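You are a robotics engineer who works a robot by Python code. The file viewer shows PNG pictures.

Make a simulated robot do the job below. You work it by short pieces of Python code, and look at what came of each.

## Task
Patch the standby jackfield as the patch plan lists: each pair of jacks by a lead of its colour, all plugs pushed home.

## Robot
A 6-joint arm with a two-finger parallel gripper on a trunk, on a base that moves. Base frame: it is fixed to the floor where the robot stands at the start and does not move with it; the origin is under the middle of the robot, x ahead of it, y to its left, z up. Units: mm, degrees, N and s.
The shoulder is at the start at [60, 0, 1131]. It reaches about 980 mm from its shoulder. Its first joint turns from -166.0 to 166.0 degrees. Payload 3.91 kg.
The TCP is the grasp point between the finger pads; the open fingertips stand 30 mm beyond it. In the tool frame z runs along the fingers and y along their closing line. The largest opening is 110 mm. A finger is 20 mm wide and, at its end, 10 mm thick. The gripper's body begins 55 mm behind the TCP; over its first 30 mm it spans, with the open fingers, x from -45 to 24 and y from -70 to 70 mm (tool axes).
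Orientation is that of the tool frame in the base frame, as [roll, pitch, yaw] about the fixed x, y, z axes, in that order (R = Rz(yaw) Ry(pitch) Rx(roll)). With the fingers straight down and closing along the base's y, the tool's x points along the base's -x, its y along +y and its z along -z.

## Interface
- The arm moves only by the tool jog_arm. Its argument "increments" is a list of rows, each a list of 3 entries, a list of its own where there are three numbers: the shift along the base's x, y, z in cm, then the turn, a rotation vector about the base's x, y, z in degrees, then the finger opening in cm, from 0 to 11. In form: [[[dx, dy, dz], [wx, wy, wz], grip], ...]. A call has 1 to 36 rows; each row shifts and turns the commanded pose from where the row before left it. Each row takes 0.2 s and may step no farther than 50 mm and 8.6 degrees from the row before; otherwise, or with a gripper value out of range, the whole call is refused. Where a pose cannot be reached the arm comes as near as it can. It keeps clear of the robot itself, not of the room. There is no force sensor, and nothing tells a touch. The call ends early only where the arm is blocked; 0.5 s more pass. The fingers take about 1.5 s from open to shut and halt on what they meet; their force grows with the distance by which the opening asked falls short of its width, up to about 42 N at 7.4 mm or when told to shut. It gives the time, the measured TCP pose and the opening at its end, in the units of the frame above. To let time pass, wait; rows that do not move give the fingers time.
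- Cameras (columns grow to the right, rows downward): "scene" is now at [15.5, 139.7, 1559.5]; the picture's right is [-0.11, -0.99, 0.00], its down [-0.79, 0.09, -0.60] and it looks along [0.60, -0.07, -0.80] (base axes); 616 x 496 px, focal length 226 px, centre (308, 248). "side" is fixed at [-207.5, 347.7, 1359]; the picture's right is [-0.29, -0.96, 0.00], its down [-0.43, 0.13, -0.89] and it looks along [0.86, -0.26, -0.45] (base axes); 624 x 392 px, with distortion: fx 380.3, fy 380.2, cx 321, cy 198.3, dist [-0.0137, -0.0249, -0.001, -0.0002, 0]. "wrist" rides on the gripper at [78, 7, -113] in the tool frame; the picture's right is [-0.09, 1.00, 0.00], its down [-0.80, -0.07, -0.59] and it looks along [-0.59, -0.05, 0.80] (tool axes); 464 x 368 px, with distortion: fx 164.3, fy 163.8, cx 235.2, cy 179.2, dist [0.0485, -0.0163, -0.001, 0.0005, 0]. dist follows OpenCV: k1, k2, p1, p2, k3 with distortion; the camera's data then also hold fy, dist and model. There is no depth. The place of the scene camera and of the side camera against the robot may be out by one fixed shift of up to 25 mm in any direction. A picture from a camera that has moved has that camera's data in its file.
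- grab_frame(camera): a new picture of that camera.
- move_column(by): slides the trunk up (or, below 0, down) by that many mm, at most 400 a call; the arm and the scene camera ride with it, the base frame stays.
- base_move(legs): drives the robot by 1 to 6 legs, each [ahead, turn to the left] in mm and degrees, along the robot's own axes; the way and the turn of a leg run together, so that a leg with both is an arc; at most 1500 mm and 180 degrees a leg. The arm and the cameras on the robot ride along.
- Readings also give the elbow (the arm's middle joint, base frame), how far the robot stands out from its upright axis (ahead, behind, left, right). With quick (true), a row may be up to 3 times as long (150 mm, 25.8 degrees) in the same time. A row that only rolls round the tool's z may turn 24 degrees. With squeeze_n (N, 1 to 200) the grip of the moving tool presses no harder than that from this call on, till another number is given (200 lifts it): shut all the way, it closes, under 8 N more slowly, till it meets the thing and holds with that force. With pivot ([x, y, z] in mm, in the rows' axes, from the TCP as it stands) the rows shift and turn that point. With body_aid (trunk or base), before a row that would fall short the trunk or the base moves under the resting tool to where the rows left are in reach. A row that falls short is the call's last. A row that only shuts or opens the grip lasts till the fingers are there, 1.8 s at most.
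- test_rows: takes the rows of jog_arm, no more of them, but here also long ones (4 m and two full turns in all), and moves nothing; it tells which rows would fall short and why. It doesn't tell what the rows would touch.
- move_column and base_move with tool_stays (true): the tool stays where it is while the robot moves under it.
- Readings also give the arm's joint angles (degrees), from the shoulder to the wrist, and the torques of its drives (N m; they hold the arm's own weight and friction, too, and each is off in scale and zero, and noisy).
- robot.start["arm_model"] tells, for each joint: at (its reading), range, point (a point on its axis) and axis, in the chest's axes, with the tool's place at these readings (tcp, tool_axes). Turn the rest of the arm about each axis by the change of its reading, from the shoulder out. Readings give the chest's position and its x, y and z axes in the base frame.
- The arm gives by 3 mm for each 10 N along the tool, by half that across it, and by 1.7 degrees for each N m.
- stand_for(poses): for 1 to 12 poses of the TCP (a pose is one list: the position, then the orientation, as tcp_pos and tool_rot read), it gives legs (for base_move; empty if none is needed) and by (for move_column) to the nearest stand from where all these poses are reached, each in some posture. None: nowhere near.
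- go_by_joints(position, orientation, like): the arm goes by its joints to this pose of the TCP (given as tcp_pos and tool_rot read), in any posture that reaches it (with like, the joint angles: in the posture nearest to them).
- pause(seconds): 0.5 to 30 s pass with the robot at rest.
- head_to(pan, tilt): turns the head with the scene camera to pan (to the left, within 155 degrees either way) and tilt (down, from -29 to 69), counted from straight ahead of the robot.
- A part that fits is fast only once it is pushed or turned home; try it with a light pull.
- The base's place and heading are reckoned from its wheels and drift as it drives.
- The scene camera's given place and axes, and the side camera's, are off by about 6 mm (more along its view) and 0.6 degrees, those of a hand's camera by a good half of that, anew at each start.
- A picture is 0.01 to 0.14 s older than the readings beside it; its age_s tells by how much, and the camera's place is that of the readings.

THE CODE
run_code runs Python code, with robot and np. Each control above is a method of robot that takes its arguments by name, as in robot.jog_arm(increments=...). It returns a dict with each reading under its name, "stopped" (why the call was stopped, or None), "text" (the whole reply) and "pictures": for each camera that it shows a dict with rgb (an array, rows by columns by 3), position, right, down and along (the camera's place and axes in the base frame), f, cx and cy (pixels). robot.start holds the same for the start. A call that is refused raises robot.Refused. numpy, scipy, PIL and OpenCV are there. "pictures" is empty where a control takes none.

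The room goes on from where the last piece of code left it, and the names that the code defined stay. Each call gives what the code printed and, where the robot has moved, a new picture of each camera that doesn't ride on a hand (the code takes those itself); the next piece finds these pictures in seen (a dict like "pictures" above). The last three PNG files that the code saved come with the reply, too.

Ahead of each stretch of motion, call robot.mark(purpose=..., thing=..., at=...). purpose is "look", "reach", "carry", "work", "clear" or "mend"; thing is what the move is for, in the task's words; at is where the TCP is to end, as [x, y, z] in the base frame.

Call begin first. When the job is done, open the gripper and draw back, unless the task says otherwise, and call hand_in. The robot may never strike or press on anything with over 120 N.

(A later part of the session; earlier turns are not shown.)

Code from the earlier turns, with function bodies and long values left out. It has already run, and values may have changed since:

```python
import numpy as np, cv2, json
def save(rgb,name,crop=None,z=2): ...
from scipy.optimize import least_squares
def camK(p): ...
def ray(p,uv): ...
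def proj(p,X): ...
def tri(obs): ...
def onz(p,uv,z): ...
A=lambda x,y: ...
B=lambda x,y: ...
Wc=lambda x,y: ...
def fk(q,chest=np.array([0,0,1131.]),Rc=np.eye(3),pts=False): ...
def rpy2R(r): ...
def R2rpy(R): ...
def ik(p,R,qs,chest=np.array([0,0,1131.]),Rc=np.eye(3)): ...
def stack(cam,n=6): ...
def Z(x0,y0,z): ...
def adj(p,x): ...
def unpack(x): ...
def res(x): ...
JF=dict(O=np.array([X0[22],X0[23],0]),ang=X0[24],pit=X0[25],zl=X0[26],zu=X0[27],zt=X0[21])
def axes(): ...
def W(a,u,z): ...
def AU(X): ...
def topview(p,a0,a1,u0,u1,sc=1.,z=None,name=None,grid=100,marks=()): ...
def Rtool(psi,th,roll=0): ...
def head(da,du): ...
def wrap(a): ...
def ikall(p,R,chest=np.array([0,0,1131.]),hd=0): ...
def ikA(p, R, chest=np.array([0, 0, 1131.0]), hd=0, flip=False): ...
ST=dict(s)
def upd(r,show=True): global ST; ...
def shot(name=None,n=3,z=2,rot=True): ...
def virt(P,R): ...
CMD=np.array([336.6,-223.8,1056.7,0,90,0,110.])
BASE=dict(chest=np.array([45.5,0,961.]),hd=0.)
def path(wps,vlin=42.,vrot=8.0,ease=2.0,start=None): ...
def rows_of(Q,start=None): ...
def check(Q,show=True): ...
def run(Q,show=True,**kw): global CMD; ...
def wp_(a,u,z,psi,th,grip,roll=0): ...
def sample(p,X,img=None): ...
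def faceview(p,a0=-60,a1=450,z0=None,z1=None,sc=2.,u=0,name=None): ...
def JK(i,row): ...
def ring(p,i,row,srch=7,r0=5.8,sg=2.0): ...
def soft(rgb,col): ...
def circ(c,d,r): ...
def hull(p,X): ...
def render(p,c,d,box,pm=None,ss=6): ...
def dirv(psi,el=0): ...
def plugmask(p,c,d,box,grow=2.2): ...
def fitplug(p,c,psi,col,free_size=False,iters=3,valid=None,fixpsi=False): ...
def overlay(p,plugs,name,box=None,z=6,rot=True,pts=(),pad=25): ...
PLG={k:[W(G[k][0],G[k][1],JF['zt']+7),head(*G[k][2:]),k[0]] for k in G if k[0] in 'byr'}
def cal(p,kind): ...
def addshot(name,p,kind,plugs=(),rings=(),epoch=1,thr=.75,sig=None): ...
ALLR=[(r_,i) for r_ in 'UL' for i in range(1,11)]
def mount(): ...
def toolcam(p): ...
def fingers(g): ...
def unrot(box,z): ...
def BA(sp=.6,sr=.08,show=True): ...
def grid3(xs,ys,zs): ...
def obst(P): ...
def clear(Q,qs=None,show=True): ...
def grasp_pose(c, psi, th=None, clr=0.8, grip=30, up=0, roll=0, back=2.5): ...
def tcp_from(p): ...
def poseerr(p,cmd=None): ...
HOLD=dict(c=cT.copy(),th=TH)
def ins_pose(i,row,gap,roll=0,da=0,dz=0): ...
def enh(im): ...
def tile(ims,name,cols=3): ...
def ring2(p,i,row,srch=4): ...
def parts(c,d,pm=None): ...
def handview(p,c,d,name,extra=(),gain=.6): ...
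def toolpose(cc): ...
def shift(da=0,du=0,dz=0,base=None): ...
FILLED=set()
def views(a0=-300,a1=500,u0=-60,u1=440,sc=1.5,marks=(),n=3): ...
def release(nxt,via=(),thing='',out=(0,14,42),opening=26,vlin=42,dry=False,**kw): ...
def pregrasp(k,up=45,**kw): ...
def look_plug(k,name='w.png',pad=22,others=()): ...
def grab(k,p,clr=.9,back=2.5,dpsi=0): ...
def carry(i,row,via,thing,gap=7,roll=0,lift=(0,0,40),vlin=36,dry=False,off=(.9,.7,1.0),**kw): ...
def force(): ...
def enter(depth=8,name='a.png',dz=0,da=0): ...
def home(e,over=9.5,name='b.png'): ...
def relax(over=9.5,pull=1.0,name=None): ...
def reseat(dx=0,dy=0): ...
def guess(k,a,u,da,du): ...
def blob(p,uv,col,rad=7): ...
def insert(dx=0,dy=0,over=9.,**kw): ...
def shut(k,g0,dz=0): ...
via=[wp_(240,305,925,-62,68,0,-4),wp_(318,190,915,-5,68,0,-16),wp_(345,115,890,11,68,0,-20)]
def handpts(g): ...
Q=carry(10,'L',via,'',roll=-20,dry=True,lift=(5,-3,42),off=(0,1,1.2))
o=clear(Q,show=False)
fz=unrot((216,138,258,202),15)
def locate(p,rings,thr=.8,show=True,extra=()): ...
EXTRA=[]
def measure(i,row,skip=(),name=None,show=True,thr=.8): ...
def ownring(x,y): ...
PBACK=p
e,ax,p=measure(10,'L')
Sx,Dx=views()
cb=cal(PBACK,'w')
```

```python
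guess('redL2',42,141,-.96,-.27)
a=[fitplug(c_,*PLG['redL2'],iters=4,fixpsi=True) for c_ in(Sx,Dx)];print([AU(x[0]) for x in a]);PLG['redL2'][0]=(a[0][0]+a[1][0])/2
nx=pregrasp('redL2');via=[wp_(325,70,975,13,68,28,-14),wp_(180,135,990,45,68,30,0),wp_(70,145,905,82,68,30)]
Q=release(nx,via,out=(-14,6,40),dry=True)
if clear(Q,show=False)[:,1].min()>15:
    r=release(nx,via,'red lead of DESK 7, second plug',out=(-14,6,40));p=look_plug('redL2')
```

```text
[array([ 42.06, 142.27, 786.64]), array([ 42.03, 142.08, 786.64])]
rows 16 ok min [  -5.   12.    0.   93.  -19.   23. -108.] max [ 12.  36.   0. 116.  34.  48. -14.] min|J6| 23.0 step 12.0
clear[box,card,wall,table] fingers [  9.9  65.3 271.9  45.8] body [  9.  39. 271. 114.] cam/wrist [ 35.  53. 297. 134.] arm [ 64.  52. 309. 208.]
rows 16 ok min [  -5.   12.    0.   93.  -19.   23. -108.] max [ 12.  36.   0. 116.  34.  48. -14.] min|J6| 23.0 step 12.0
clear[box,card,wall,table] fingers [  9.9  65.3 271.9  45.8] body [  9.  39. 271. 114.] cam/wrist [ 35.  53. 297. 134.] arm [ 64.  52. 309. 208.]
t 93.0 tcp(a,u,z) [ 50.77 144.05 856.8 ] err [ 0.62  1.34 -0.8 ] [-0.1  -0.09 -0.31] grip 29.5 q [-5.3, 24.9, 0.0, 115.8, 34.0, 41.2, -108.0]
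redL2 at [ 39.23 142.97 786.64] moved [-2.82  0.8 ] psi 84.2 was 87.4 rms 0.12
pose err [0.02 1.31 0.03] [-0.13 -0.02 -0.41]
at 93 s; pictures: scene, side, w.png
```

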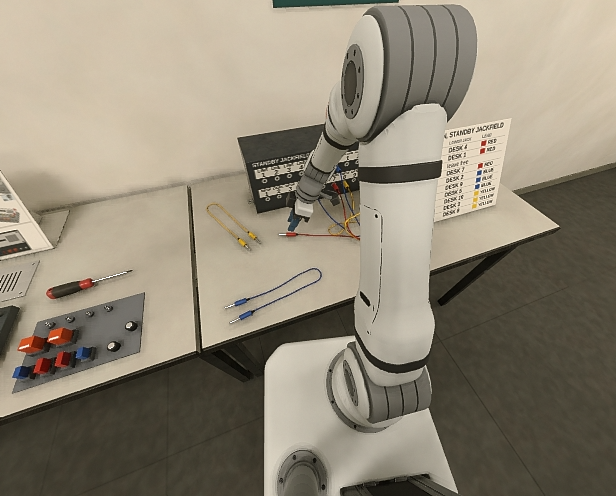

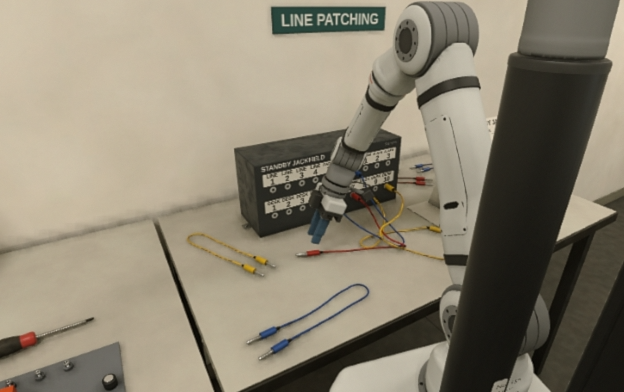

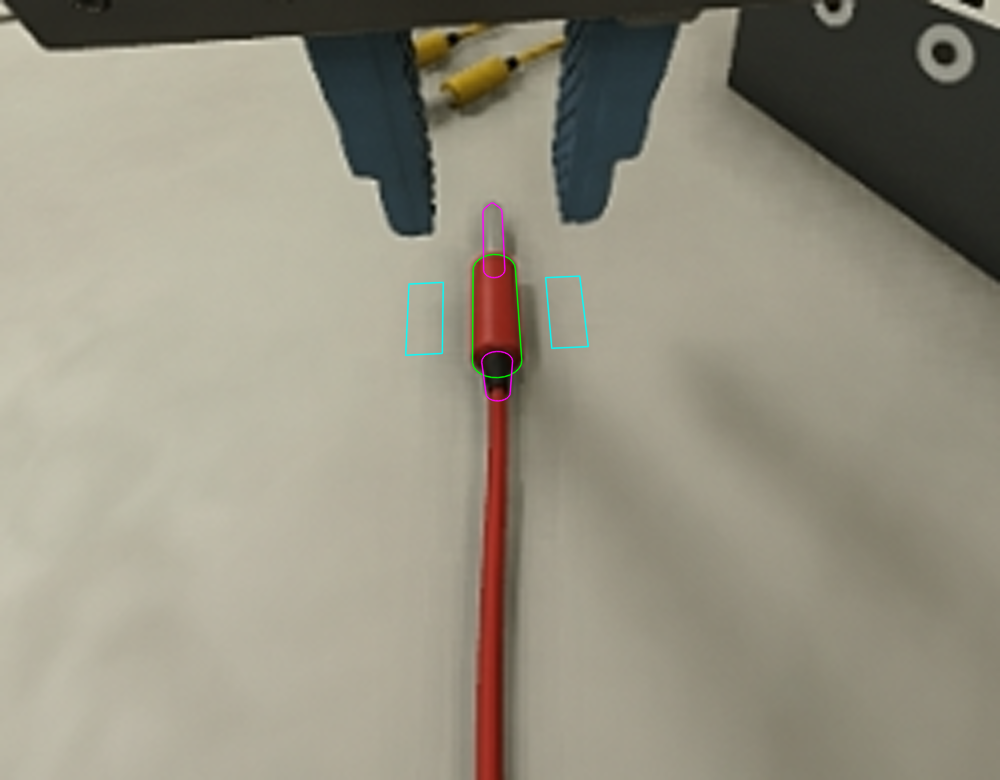

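```python
p=grab('redL2',p)
e,ax,p=carry(4,'U',[wp_(100,125,920,42,68,0)],'red lead to LINE 4',lift=(5,0,42),off=(0,1,.8))
```

```text
t 94.8 tcp(a,u,z) [ 50.67 147.11 811.4 ] err [-0.4  -0.67 -0.7 ] [-0.1   0.01 -0.31] grip 12.4 q [-5.5, 29.4, 0.0, 118.0, 39.8, 34.7, -111.9]
pose err [-0.11  1.74  0.05] [-0.11  0.05 -0.35] corner z 0.35
hold [ 0.47  0.   27.31] [ 0.34  0.   27.97]
rows 14 ok min [  -5.   15.    0.  106.    6.   30. -111.] max [ -3.  28.   0. 118.  39.  41. -12.] min|J6| 30.0 step 13.0
clear[box,card,wall,table] fingers [ 41.5 269.3 303.5   8.5] body [ 45. 234. 303.  82.] cam/wrist [ 90. 223. 329.  97.] arm [113. 234. 341. 170.]
clear[box,card,wall,table] fingers [  4.5 275.9 266.5 131.1] body [ 20. 235. 266. 205.] cam/wrist [ 62. 249. 292. 220.] arm [138. 247. 341. 292.]
t 98.1 tcp(a,u,z) [126.77  61.31 941.9 ] err [ 0.29  1.71 -0.55] [-0.32  0.13 -0.2 ] grip 12.4 q [-5.4, 20.6, 0.0, 106.2, 4.9, 31.6, -11.2]
tip-jack [ 0.41  6.06 -0.39] axis [ 0.11 -0.29] rings ['U1', 'U2', 'U6', 'U8', 'U9', 'U10', 'L1', 'L2', 'L3', 'L6', 'L9'] hand-cmd(a,u,z) [ 0.2  -0.07  0.39] tq [0.1, -12.88, -0.35, -5.42, 0.23, -0.36, -0.07]
at 98 s; pictures: scene, side, a.png, w.png
```

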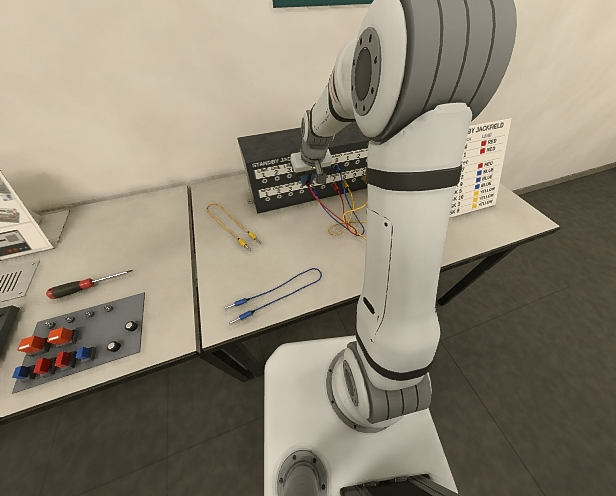

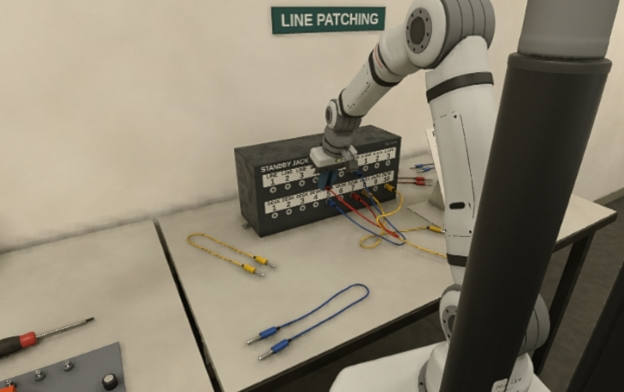

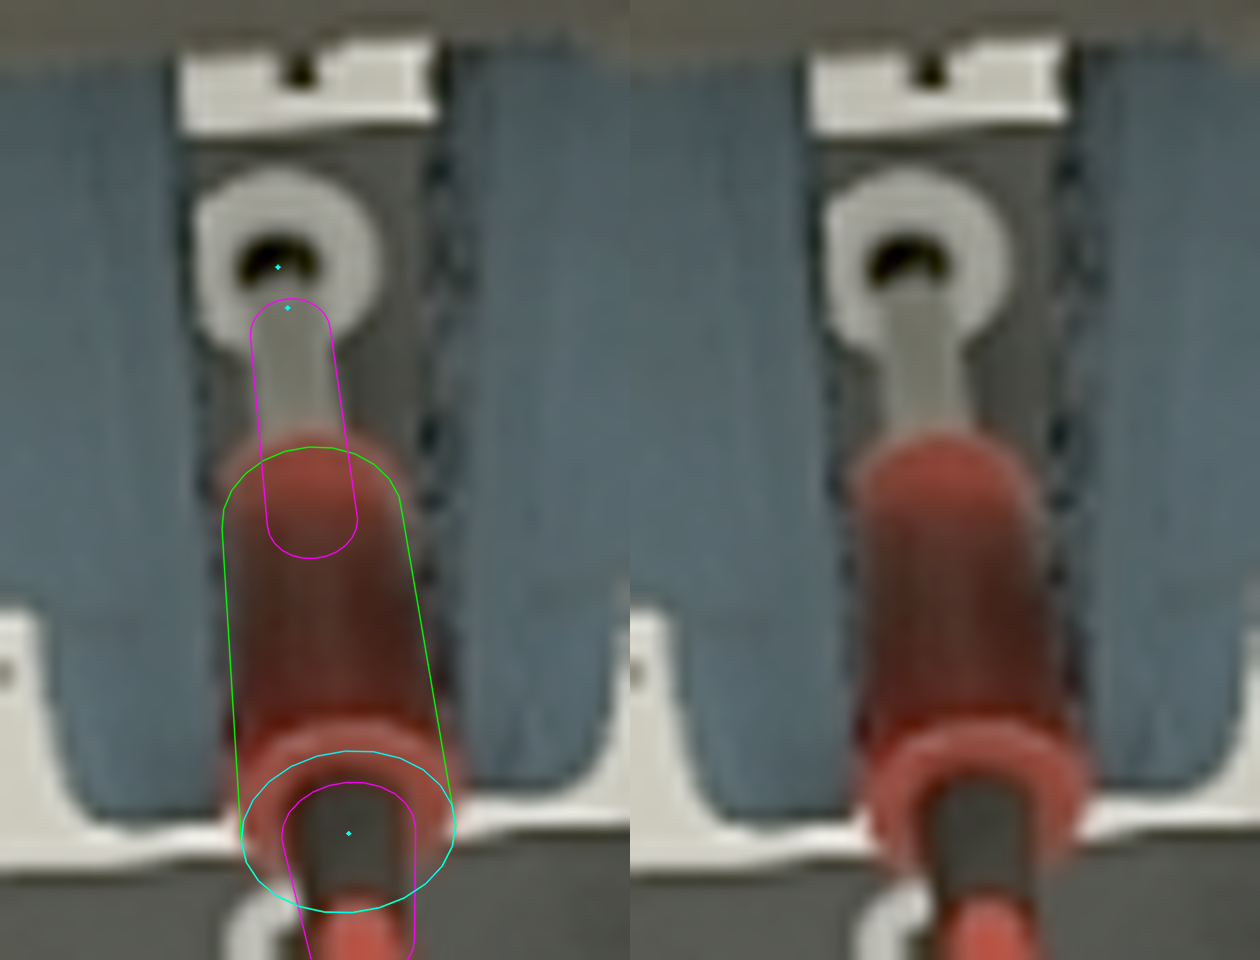

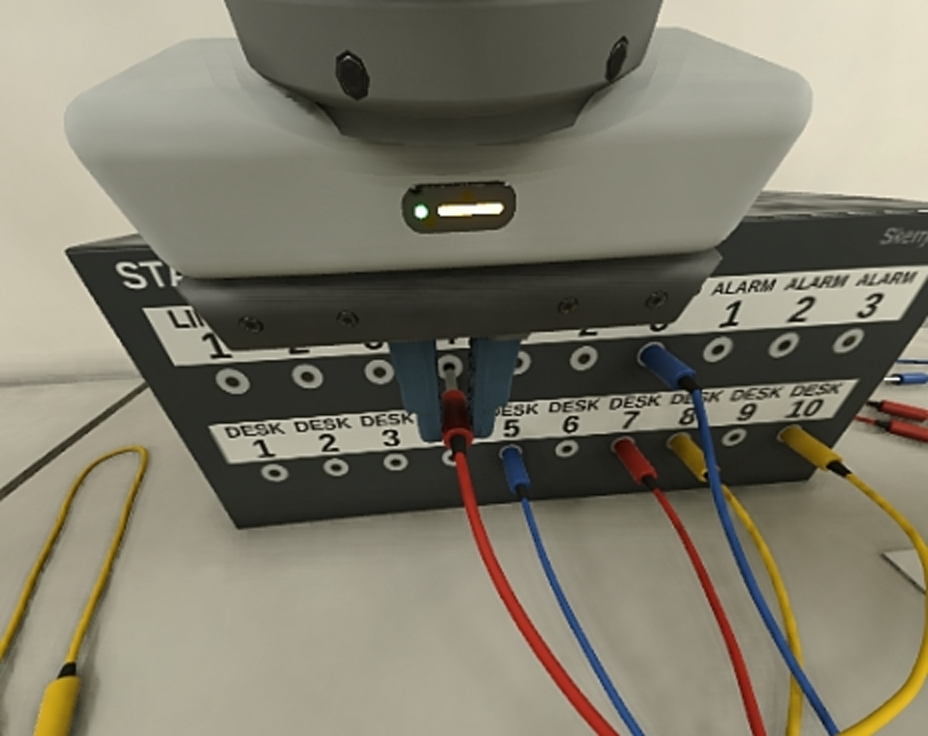

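```python
ok=insert(-3,26,dz=-.5)
Sx,Dx=views()
```

```text
correct -0.17234301895339854 -0.03252583218079508 gap 2.540398926543624
tip-jack [ 0.08 -7.91 -0.05] axis [ 0.07 -0.18] rings ['U1', 'U2', 'U6', 'U8', 'U9', 'U10', 'L1', 'L2', 'L3', 'L6', 'L9'] hand-cmd(a,u,z) [0.33 0.07 0.72] tq [-0.34, -12.72, -0.34, -4.94, 0.13, -0.36, -0.08]
tip-jack [ -0.01 -31.93  -0.  ] axis [ 0.06 -0.56] rings ['U1', 'U2', 'U6', 'U8', 'U9', 'L1', 'L2', 'L3', 'L6', 'L9'] hand-cmd(a,u,z) [0.45 7.46 1.16] tq [-1.7, -14.38, -0.37, -10.36, 0.34, -2.88, 0.05]
lag 7.6
tip-jack [ -0.01 -31.87   0.19] axis [0.1  0.09] rings ['U1', 'U2', 'U6', 'U8', 'U9', 'L1', 'L2', 'L3', 'L6', 'L9'] hand-cmd(a,u,z) [ 0.36 -1.25  0.69] tq [1.27, -14.47, -0.61, -4.51, -0.03, -0.08, -0.05]
moved on pull [-0.    0.06  0.2 ]
at 102 s; pictures: scene, side, w.png, a.png, b.png
```

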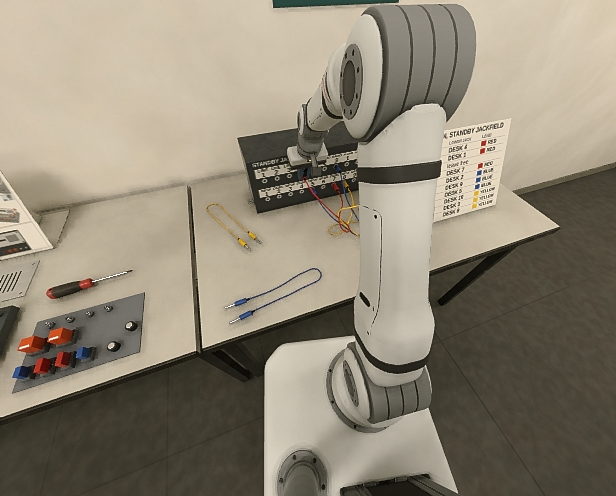

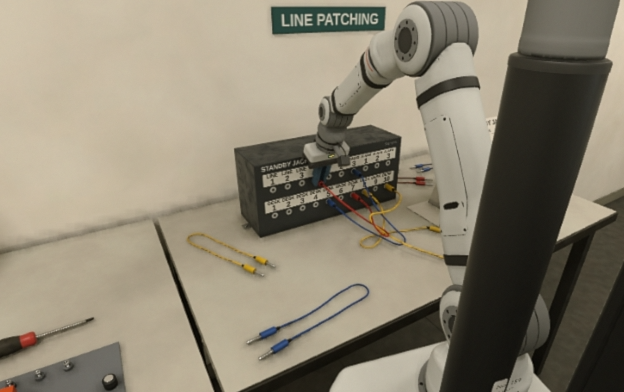

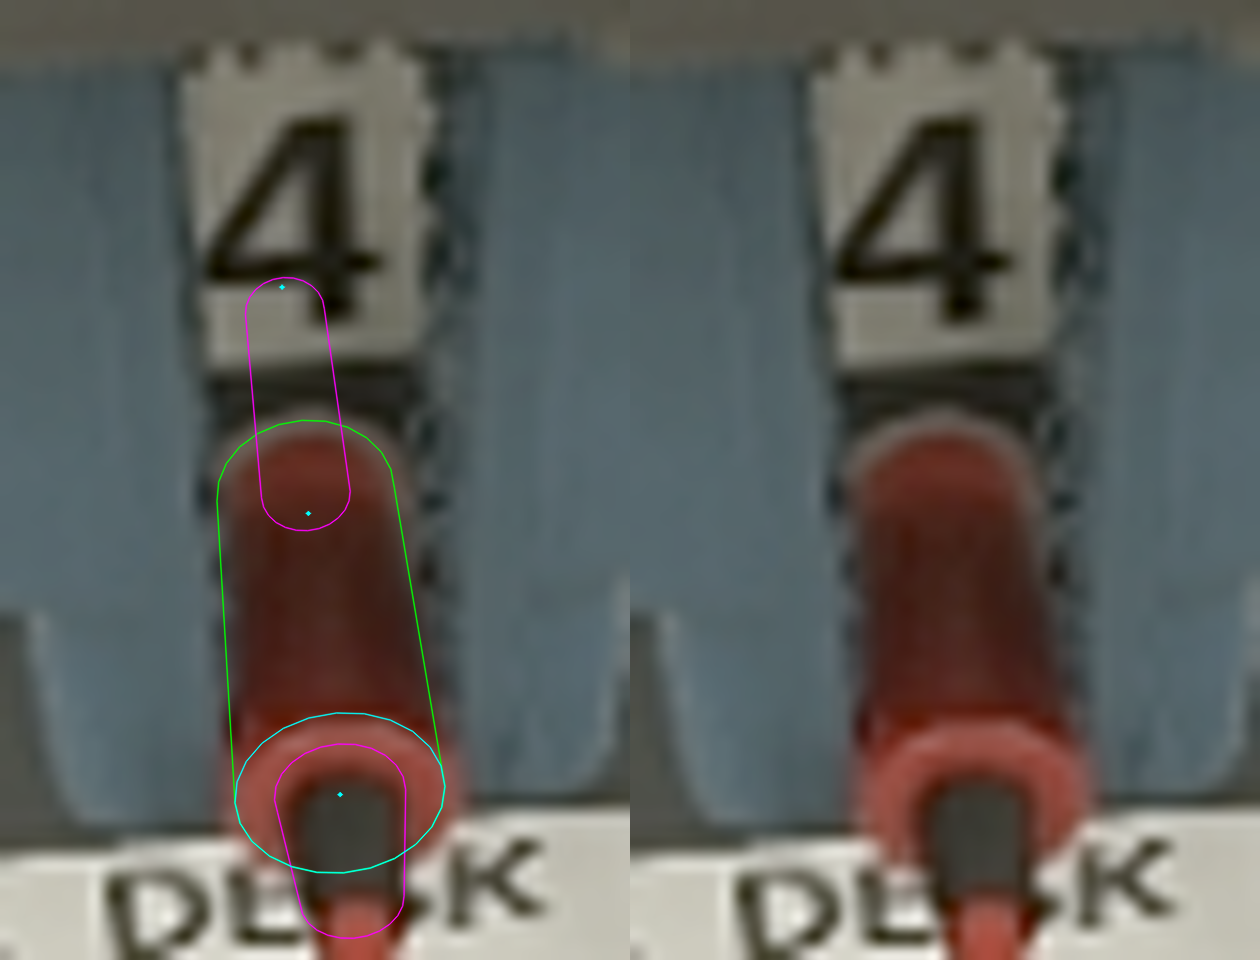

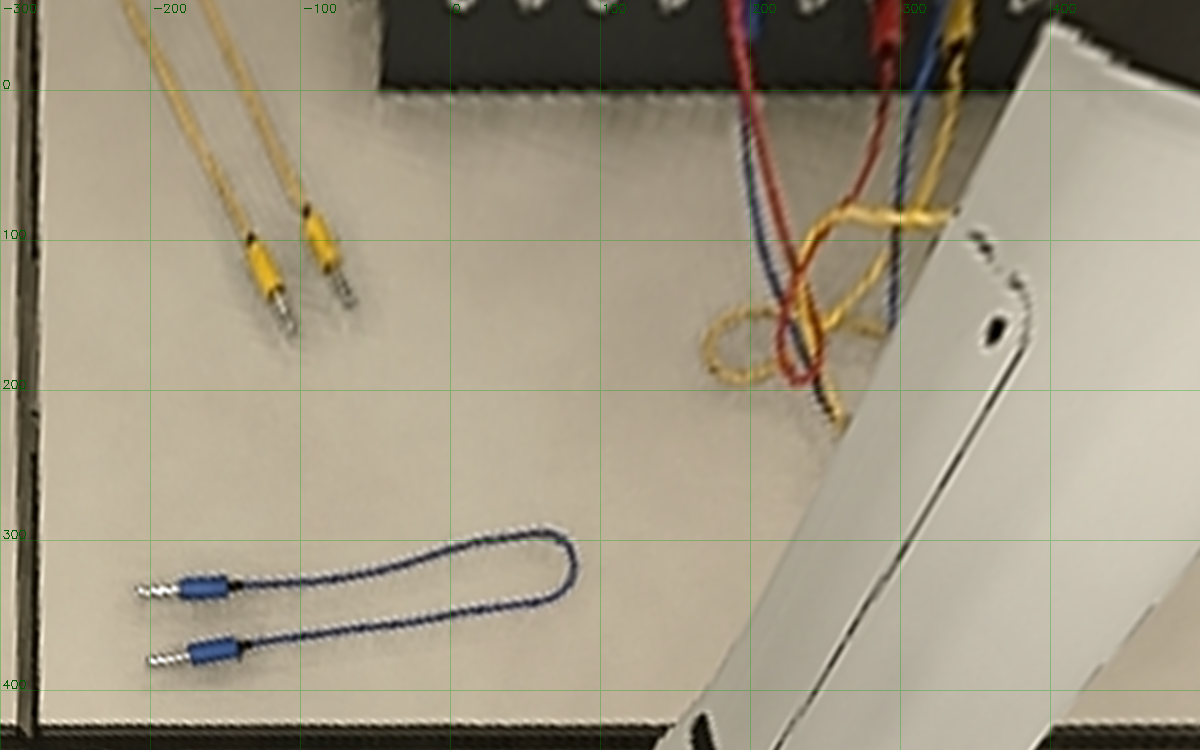

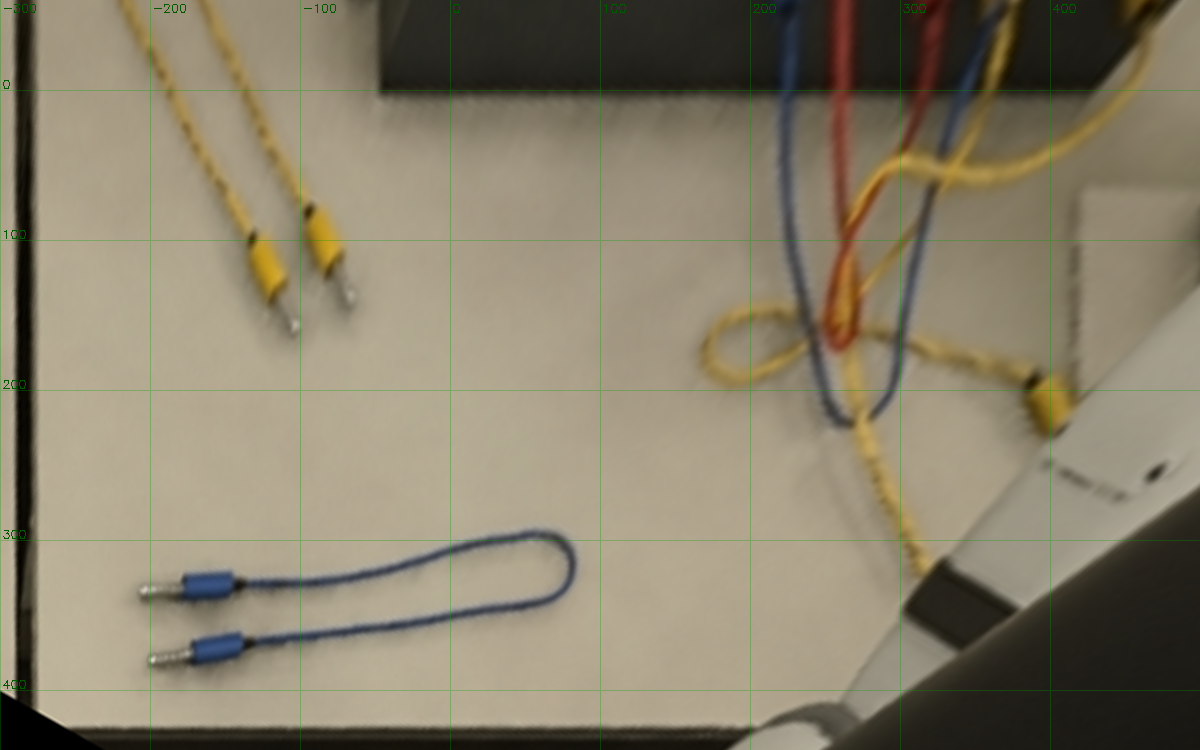

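```python
for k in('blueF1','blueF2'): print(k,ikA(pregrasp(k,0)[:3],Rtool(*pregrasp(k)[3:6]),BASE['chest']))
nx=pregrasp('blueF2');via=[wp_(20,190,975,50,68,30),wp_(-125,340,905,103,68,30)]
Q=release(nx,via,dry=True)
t=robot.test_rows(increments=rows_of(np.r_[Q,[pregrasp('blueF2',0)]]))['text'];print(t)
if t.startswith('every'):
    r=release(nx,via,'front blue lead, first plug');p=look_plug('blueF2')
```

```text
blueF1 [ -37.68   17.36    0.    140.62   57.67   24.37 -122.24]
blueF2 [ -39.28   14.83    0.    145.37   58.77   24.94 -129.35]
rows 17 ok min [ -39.   -1.    0.   99.    5.   31. -114.] max [ -6.  24.   0. 144.  45.  39. -11.] min|J6| 31.0 step 9.0
clear[box,card,wall,table] fingers [ 10.4 257.1 272.4  45.8] body [ 30. 234. 272. 119.] cam/wrist [ 72. 249. 297. 134.] arm [125. 247. 310. 208.]
every row is in reach
rows 17 ok min [ -39.   -1.    0.   99.    5.   31. -114.] max [ -6.  24.   0. 144.  45.  39. -11.] min|J6| 31.0 step 9.0
clear[box,card,wall,table] fingers [ 10.4 257.1 272.4  45.8] body [ 30. 234. 272. 119.] cam/wrist [ 72. 249. 297. 134.] arm [125. 247. 310. 208.]
t 106.3 tcp(a,u,z) [-146.87  371.11  856.7 ] err [ 1.93  0.25 -0.9 ] [-0.22  0.01 -0.23] grip 30.6 q [-39.1, 7.7, 0.0, 143.8, 45.6, 30.2, -114.4]
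blueF2 at [-161.66  375.46  786.64] moved [-4.51  0.55] psi 113.4 was 113.6 rms 0.12
pose err [ 2.85  1.15 -0.14] [-0.13  0.01 -0.44]
at 106 s; pictures: scene, side, w.png
```

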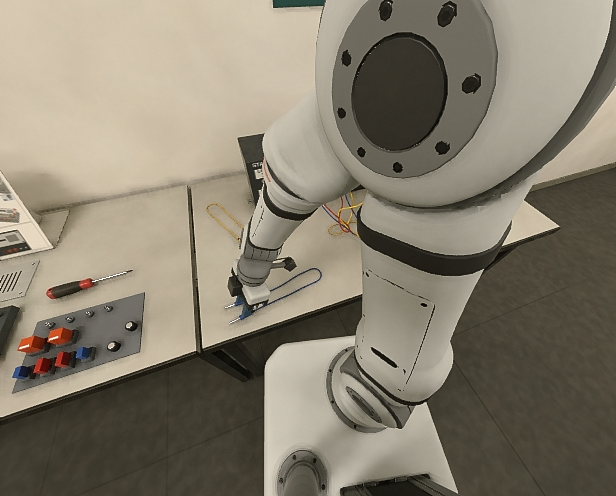

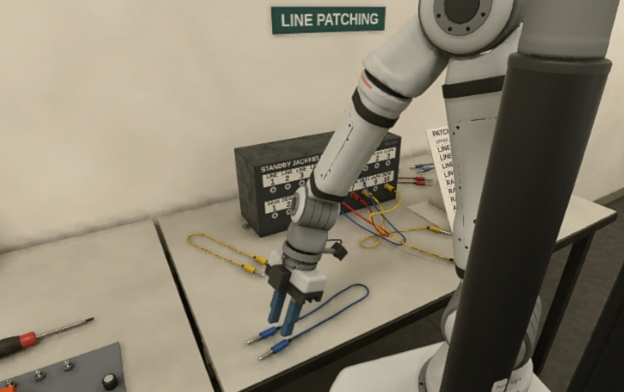

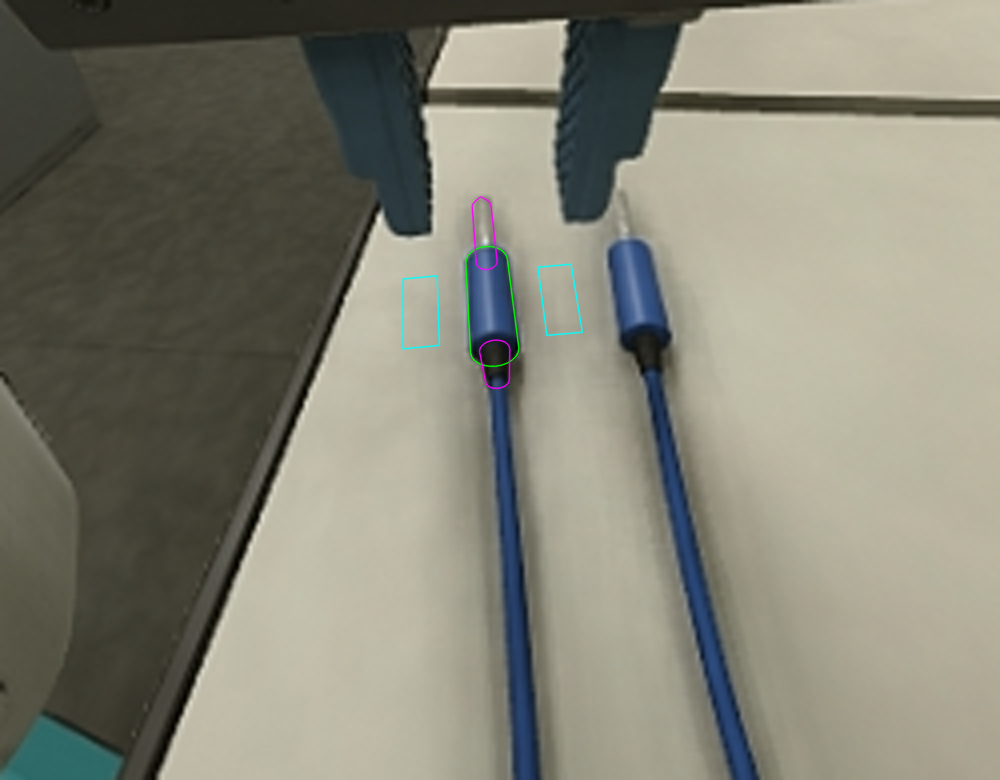

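```python
def grab(k,p,clr=.9,back=2.5,dpsi=0):
    e,_=poseerr(p);th=CMD[4];psi=CMD[3]+wrap(PLG[k][1]+dpsi-CMD[3])
    g=grasp_pose(PLG[k][0],psi,th=th,clr=clr,grip=CMD[6],roll=CMD[5],back=back);g0=g.copy();g[:3]-=np.r_[e[:2],.6*e[2]+.25]
    m=g.copy();m[2]+=16
    Q=path([m,g],vlin=18,ease=1.2);c=g.copy();c[6]=0
    assert clear(Q,show=False) is not None
    r=run(np.r_[Q,[c]]);p=shot(n=3);P,R=tcp_from(p);print('pose err',*poseerr(p),'corner z',((P+R@[10,0,30])[2]-JF['zt']).round(2))
    c=R.T@(PLG[k][0]-P);c[1]=0;cn=Rtool(*g0[3:6]).T@(PLG[k][0]-g0[:3]);cn[1]=0
    HOLD.clear();HOLD.update(c=(c+cn)/2,th=th,k=k,p=p);print('hold',c,cn)
    assert 10<ST['grip_width']<14.5,'grip width'
    return p
p=grab('blueF2',p)
via=[wp_(0,335,930,70,68,0),wp_(230,250,965,25,68,0,-2),wp_(328,140,945,13,68,0,-6)]
Q=carry(9,'L',via,'',roll=-6,dry=True,lift=(8,-4,42),off=(-.5,1,0))
o=clear(Q,show=False)
if o[:,1].min()>15: e,ax,p=carry(9,'L',via,'blue lead to DESK 9',roll=-6,lift=(8,-4,42),off=(-.5,1,0))
```

```text
t 108.2 tcp(a,u,z) [-150.87  375.1   812.1 ] err [ 1.6   0.05 -0.43] [ 0.04 -0.09 -0.16] grip 12.5 q [-40.2, 15.3, 0.0, 145.5, 60.6, 24.3, -130.1]
pose err [ 1.35  0.61 -1.15] [-0.07  0.04 -0.26] corner z -0.42
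hold [-0.09  0.   26.72] [ 0.34  0.   27.97]
rows 24 ok min [ -40.  -10.    0.   98.   12.   26. -126.] max [ 19.  34.   0. 147.  56.  37. -39.] min|J6| 26.0 step 8.0
clear[box,card,wall,table] fingers [ 41.6  67.4 303.6   9.4] body [ 41.  32. 303.  83.] cam/wrist [ 67.  48. 329.  98.] arm [ 93.  46. 341. 171.]
clear[box,card,wall,table] fingers [  4.6 117.4 266.6  52.1] body [  4.  62. 266. 120.] cam/wrist [ 30.  54. 292. 140.] arm [ 93.  46. 341. 214.]
rows 24 ok min [ -40.  -10.    0.   98.   12.   26. -126.] max [ 19.  34.   0. 147.  56.  37. -39.] min|J6| 26.0 step 8.0
clear[box,card,wall,table] fingers [ 41.6  67.4 303.6   9.4] body [ 41.  32. 303.  83.] cam/wrist [ 67.  48. 329.  98.] arm [ 93.  46. 341. 171.]
clear[box,card,wall,table] fingers [  4.6 117.4 266.6  52.1] body [  4.  62. 266. 120.] cam/wrist [ 30.  54. 292. 140.] arm [ 93.  46. 341. 214.]
t 113.5 tcp(a,u,z) [339.92  61.67 864.6 ] err [ 0.39  0.34 -0.46] [ 0.18 -0.08 -0.14] grip 12.4 q [14.8, 34.0, 0.0, 98.2, 12.0, 25.9, -38.6]
tip-jack [ 0.66  6.16 -0.61] axis [0.28 0.03] rings ['U5', 'L4'] hand-cmd(a,u,z) [-0.03  0.16 -0.93] tq [-0.59, -15.62, -0.44, -4.97, 0.19, -0.36, 0.0]
at 114 s; pictures: scene, side, a.png, w.png
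```

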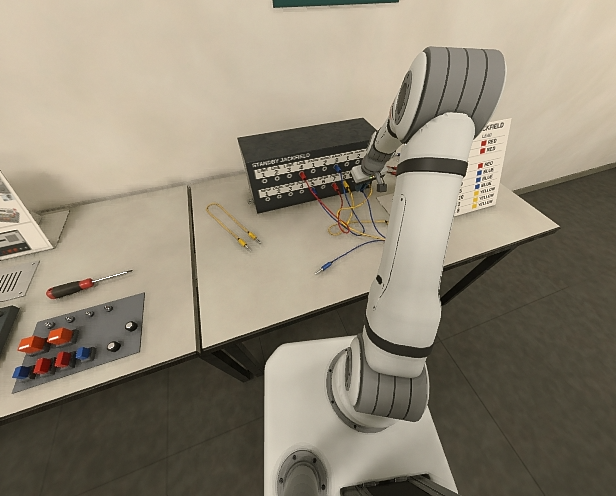

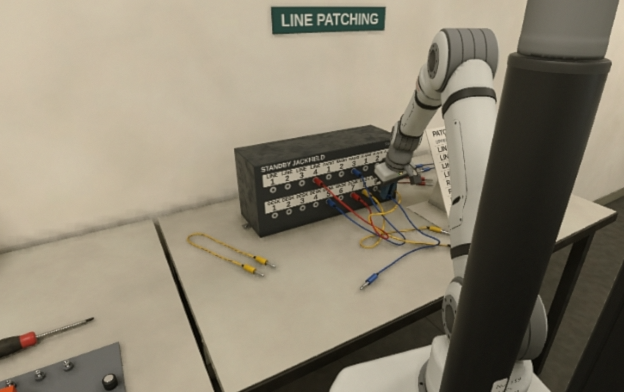

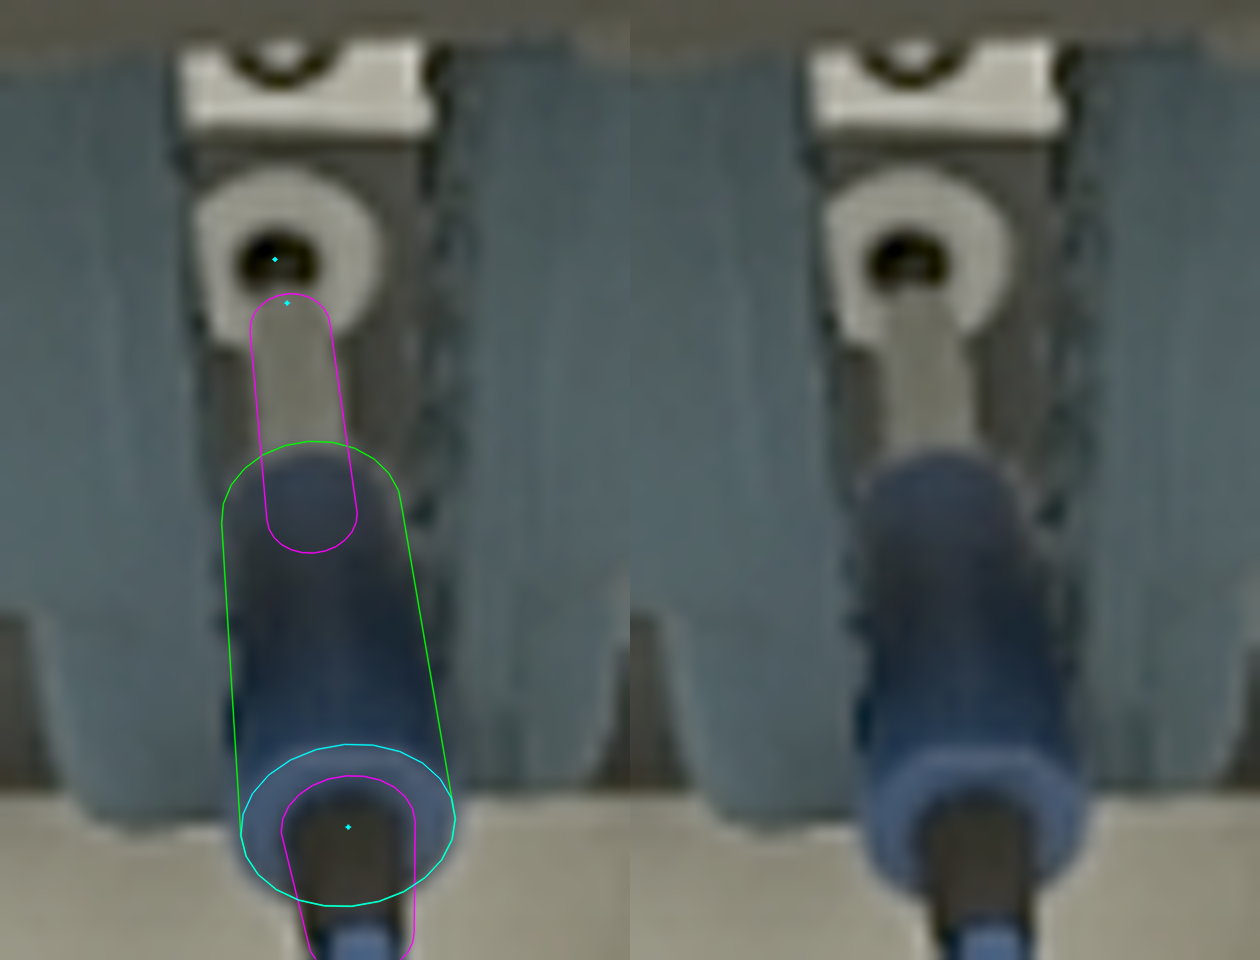

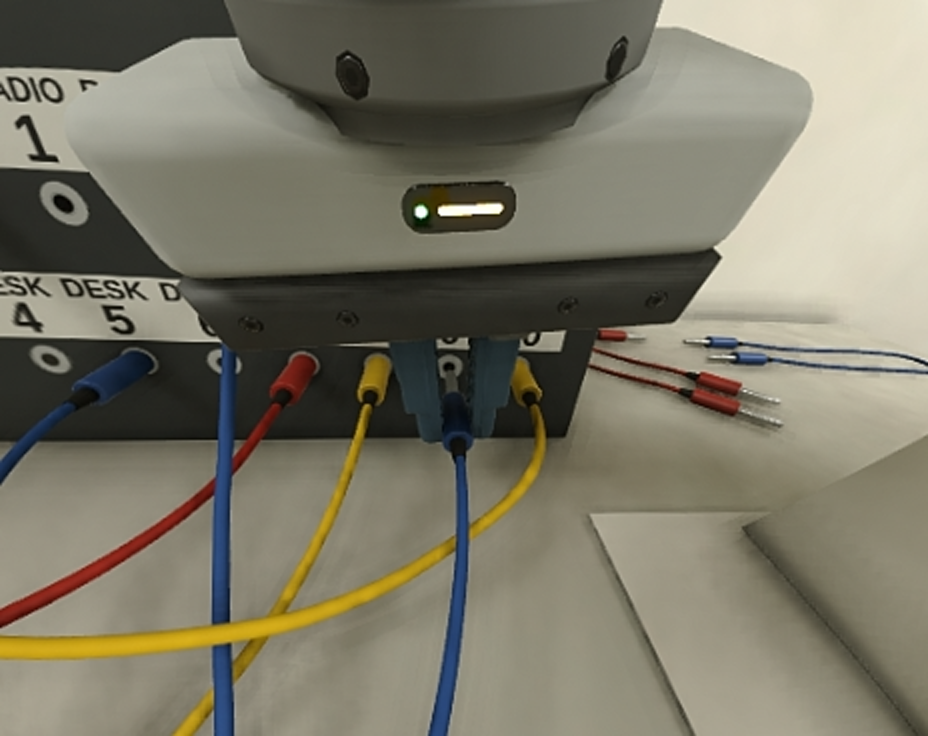

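```python
ownring(279,263)
ok=insert(-1,2,dz=-.7)
Sx,Dx=views()
```

```text
correct -0.31638443156248286 0.22447668849581537 gap 4.981755976799425
tip-jack [-0.01 -7.83 -0.01] axis [ 0.17 -0.15] rings ['U5', 'L4'] hand-cmd(a,u,z) [-0.24 -0.29  0.  ] tq [-0.28, -16.93, -0.39, -4.82, 0.24, -0.47, -0.07]
tip-jack [ -0.4  -31.42  -1.07] axis [ 0.06 -1.08] rings ['U6', 'L6'] hand-cmd(a,u,z) [-0.32  7.37 -0.12] tq [-6.3, -19.01, -0.41, -11.14, 1.32, -2.81, 0.01]
lag 8.1
tip-jack [ -0.51 -31.19  -1.1 ] axis [ 0.19 -0.32] rings ['U6', 'L6'] hand-cmd(a,u,z) [-0.6  -1.63 -0.9 ] tq [2.38, -17.89, -0.49, -4.83, -0.09, -0.32, 0.05]
moved on pull [-0.11  0.23 -0.03]
at 118 s; pictures: scene, side, w.png, a.png, b.png
```

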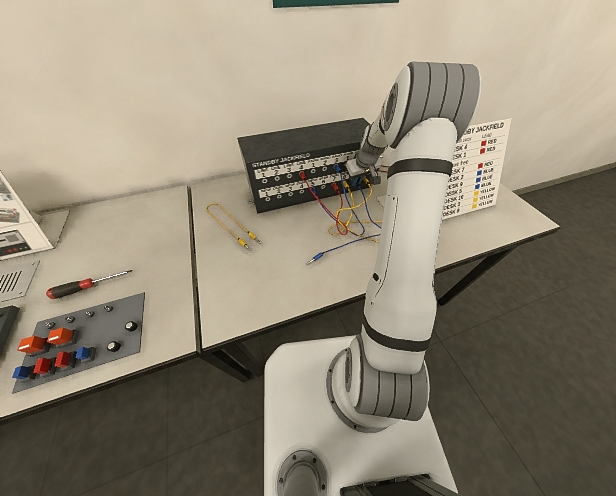

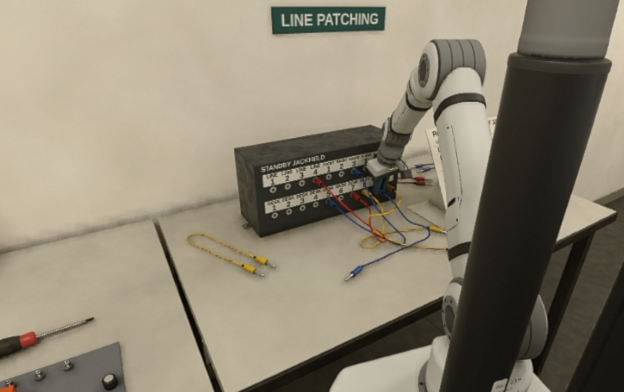

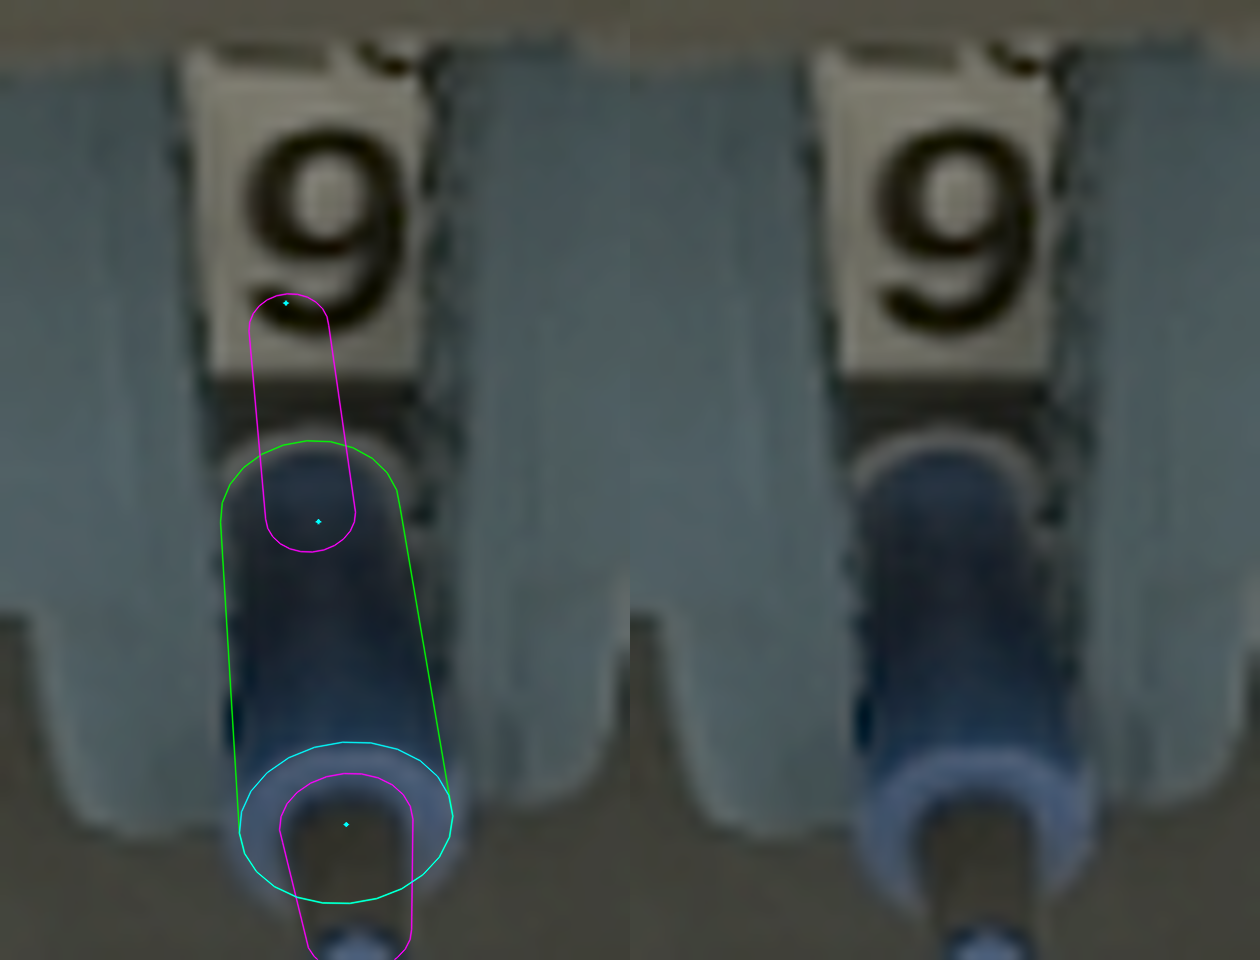

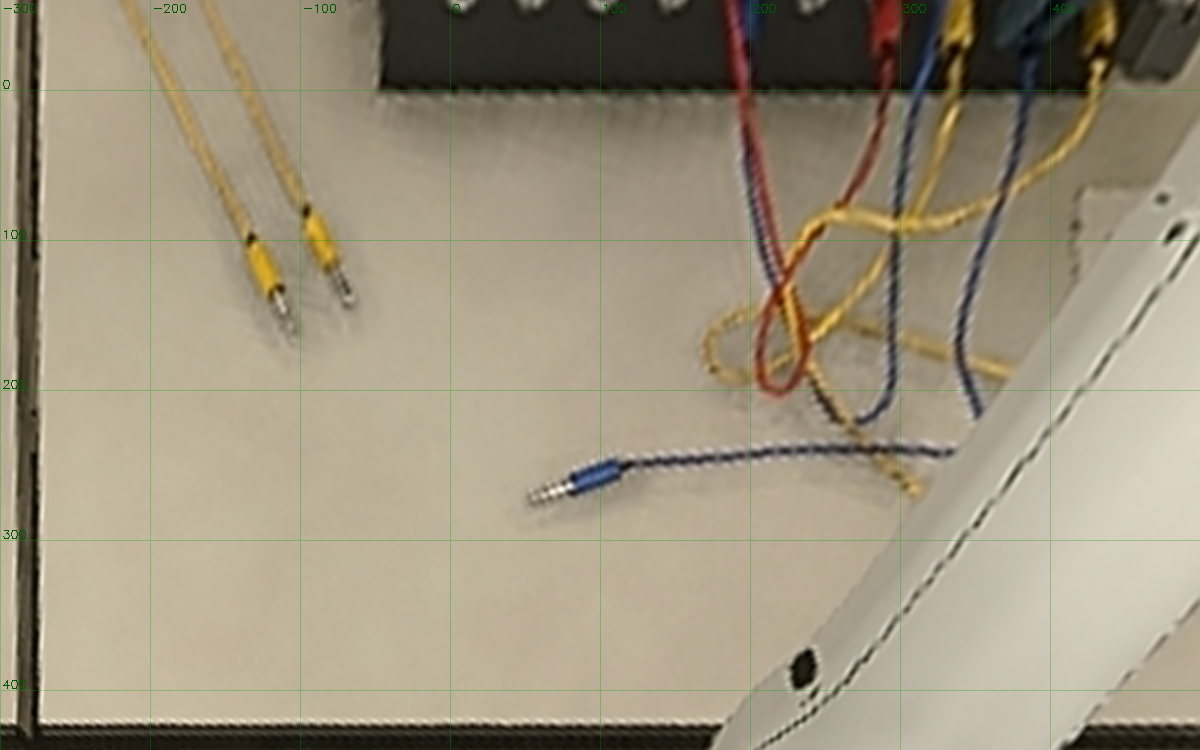

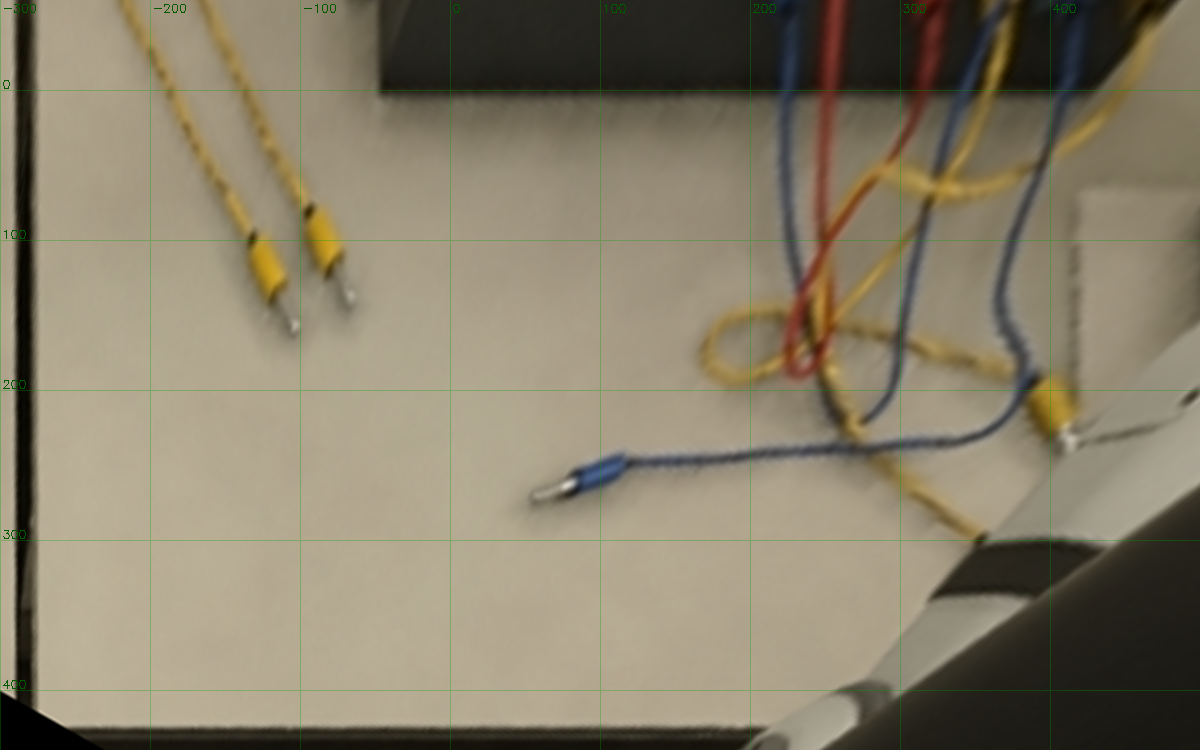

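```python
def refit(k):
    a=[fitplug(c_,*PLG[k],iters=4,fixpsi=True) for c_ in(Sx,Dx)];print([AU(x[0]) for x in a]);PLG[k][0]=(a[0][0]+a[1][0])/2
guess('blueF1',97,257,-.94,.35);refit('blueF1')
nx=pregrasp('blueF1');via=[wp_(310,85,985,15,68,28,-5),wp_(190,190,985,62,68,30,0),wp_(115,245,905,112,68,30)]
Q=release(nx,via,out=(-4,10,42),dry=True)
if clear(Q,show=False)[:,1].min()>15:
    r=release(nx,via,'blue lead of DESK 9, second plug',out=(-4,10,42));p=look_plug('blueF1')
```

```text
[array([ 95.3 , 259.11, 786.64]), array([ 95.59, 258.62, 786.64])]
rows 20 ok min [   3.    9.    0.   91.    8.   30. -143.] max [ 14.  36.   0. 125.  27.  57. -34.] min|J6| 30.0 step 11.0
clear[box,card,wall,table] fingers [  8.2  68.5 270.2  45.8] body [  8.  42. 270. 119.] cam/wrist [ 34.  53. 295. 134.] arm [ 68.  43. 307. 208.]
rows 20 ok min [   3.    9.    0.   91.    8.   30. -143.] max [ 14.  36.   0. 125.  27.  57. -34.] min|J6| 30.0 step 11.0
clear[box,card,wall,table] fingers [  8.2  68.5 270.2  45.8] body [  8.  42. 270. 119.] cam/wrist [ 34.  53. 295. 134.] arm [ 68.  43. 307. 208.]
t 123.0 tcp(a,u,z) [103.91 254.65 858.2 ] err [0.35 1.27 0.6 ] [-0.08 -0.06  0.09] grip 29.5 q [3.0, 19.6, 0.0, 124.7, 22.6, 51.4, -143.3]
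blueF1 at [ 91.9  261.72 786.64] moved [-3.54  2.86] psi 123.2 was 123.5 rms 0.13
pose err [-0.46  1.41  1.1 ] [-0.04  0.08 -0.04]
at 123 s; pictures: scene, side, w.png
```

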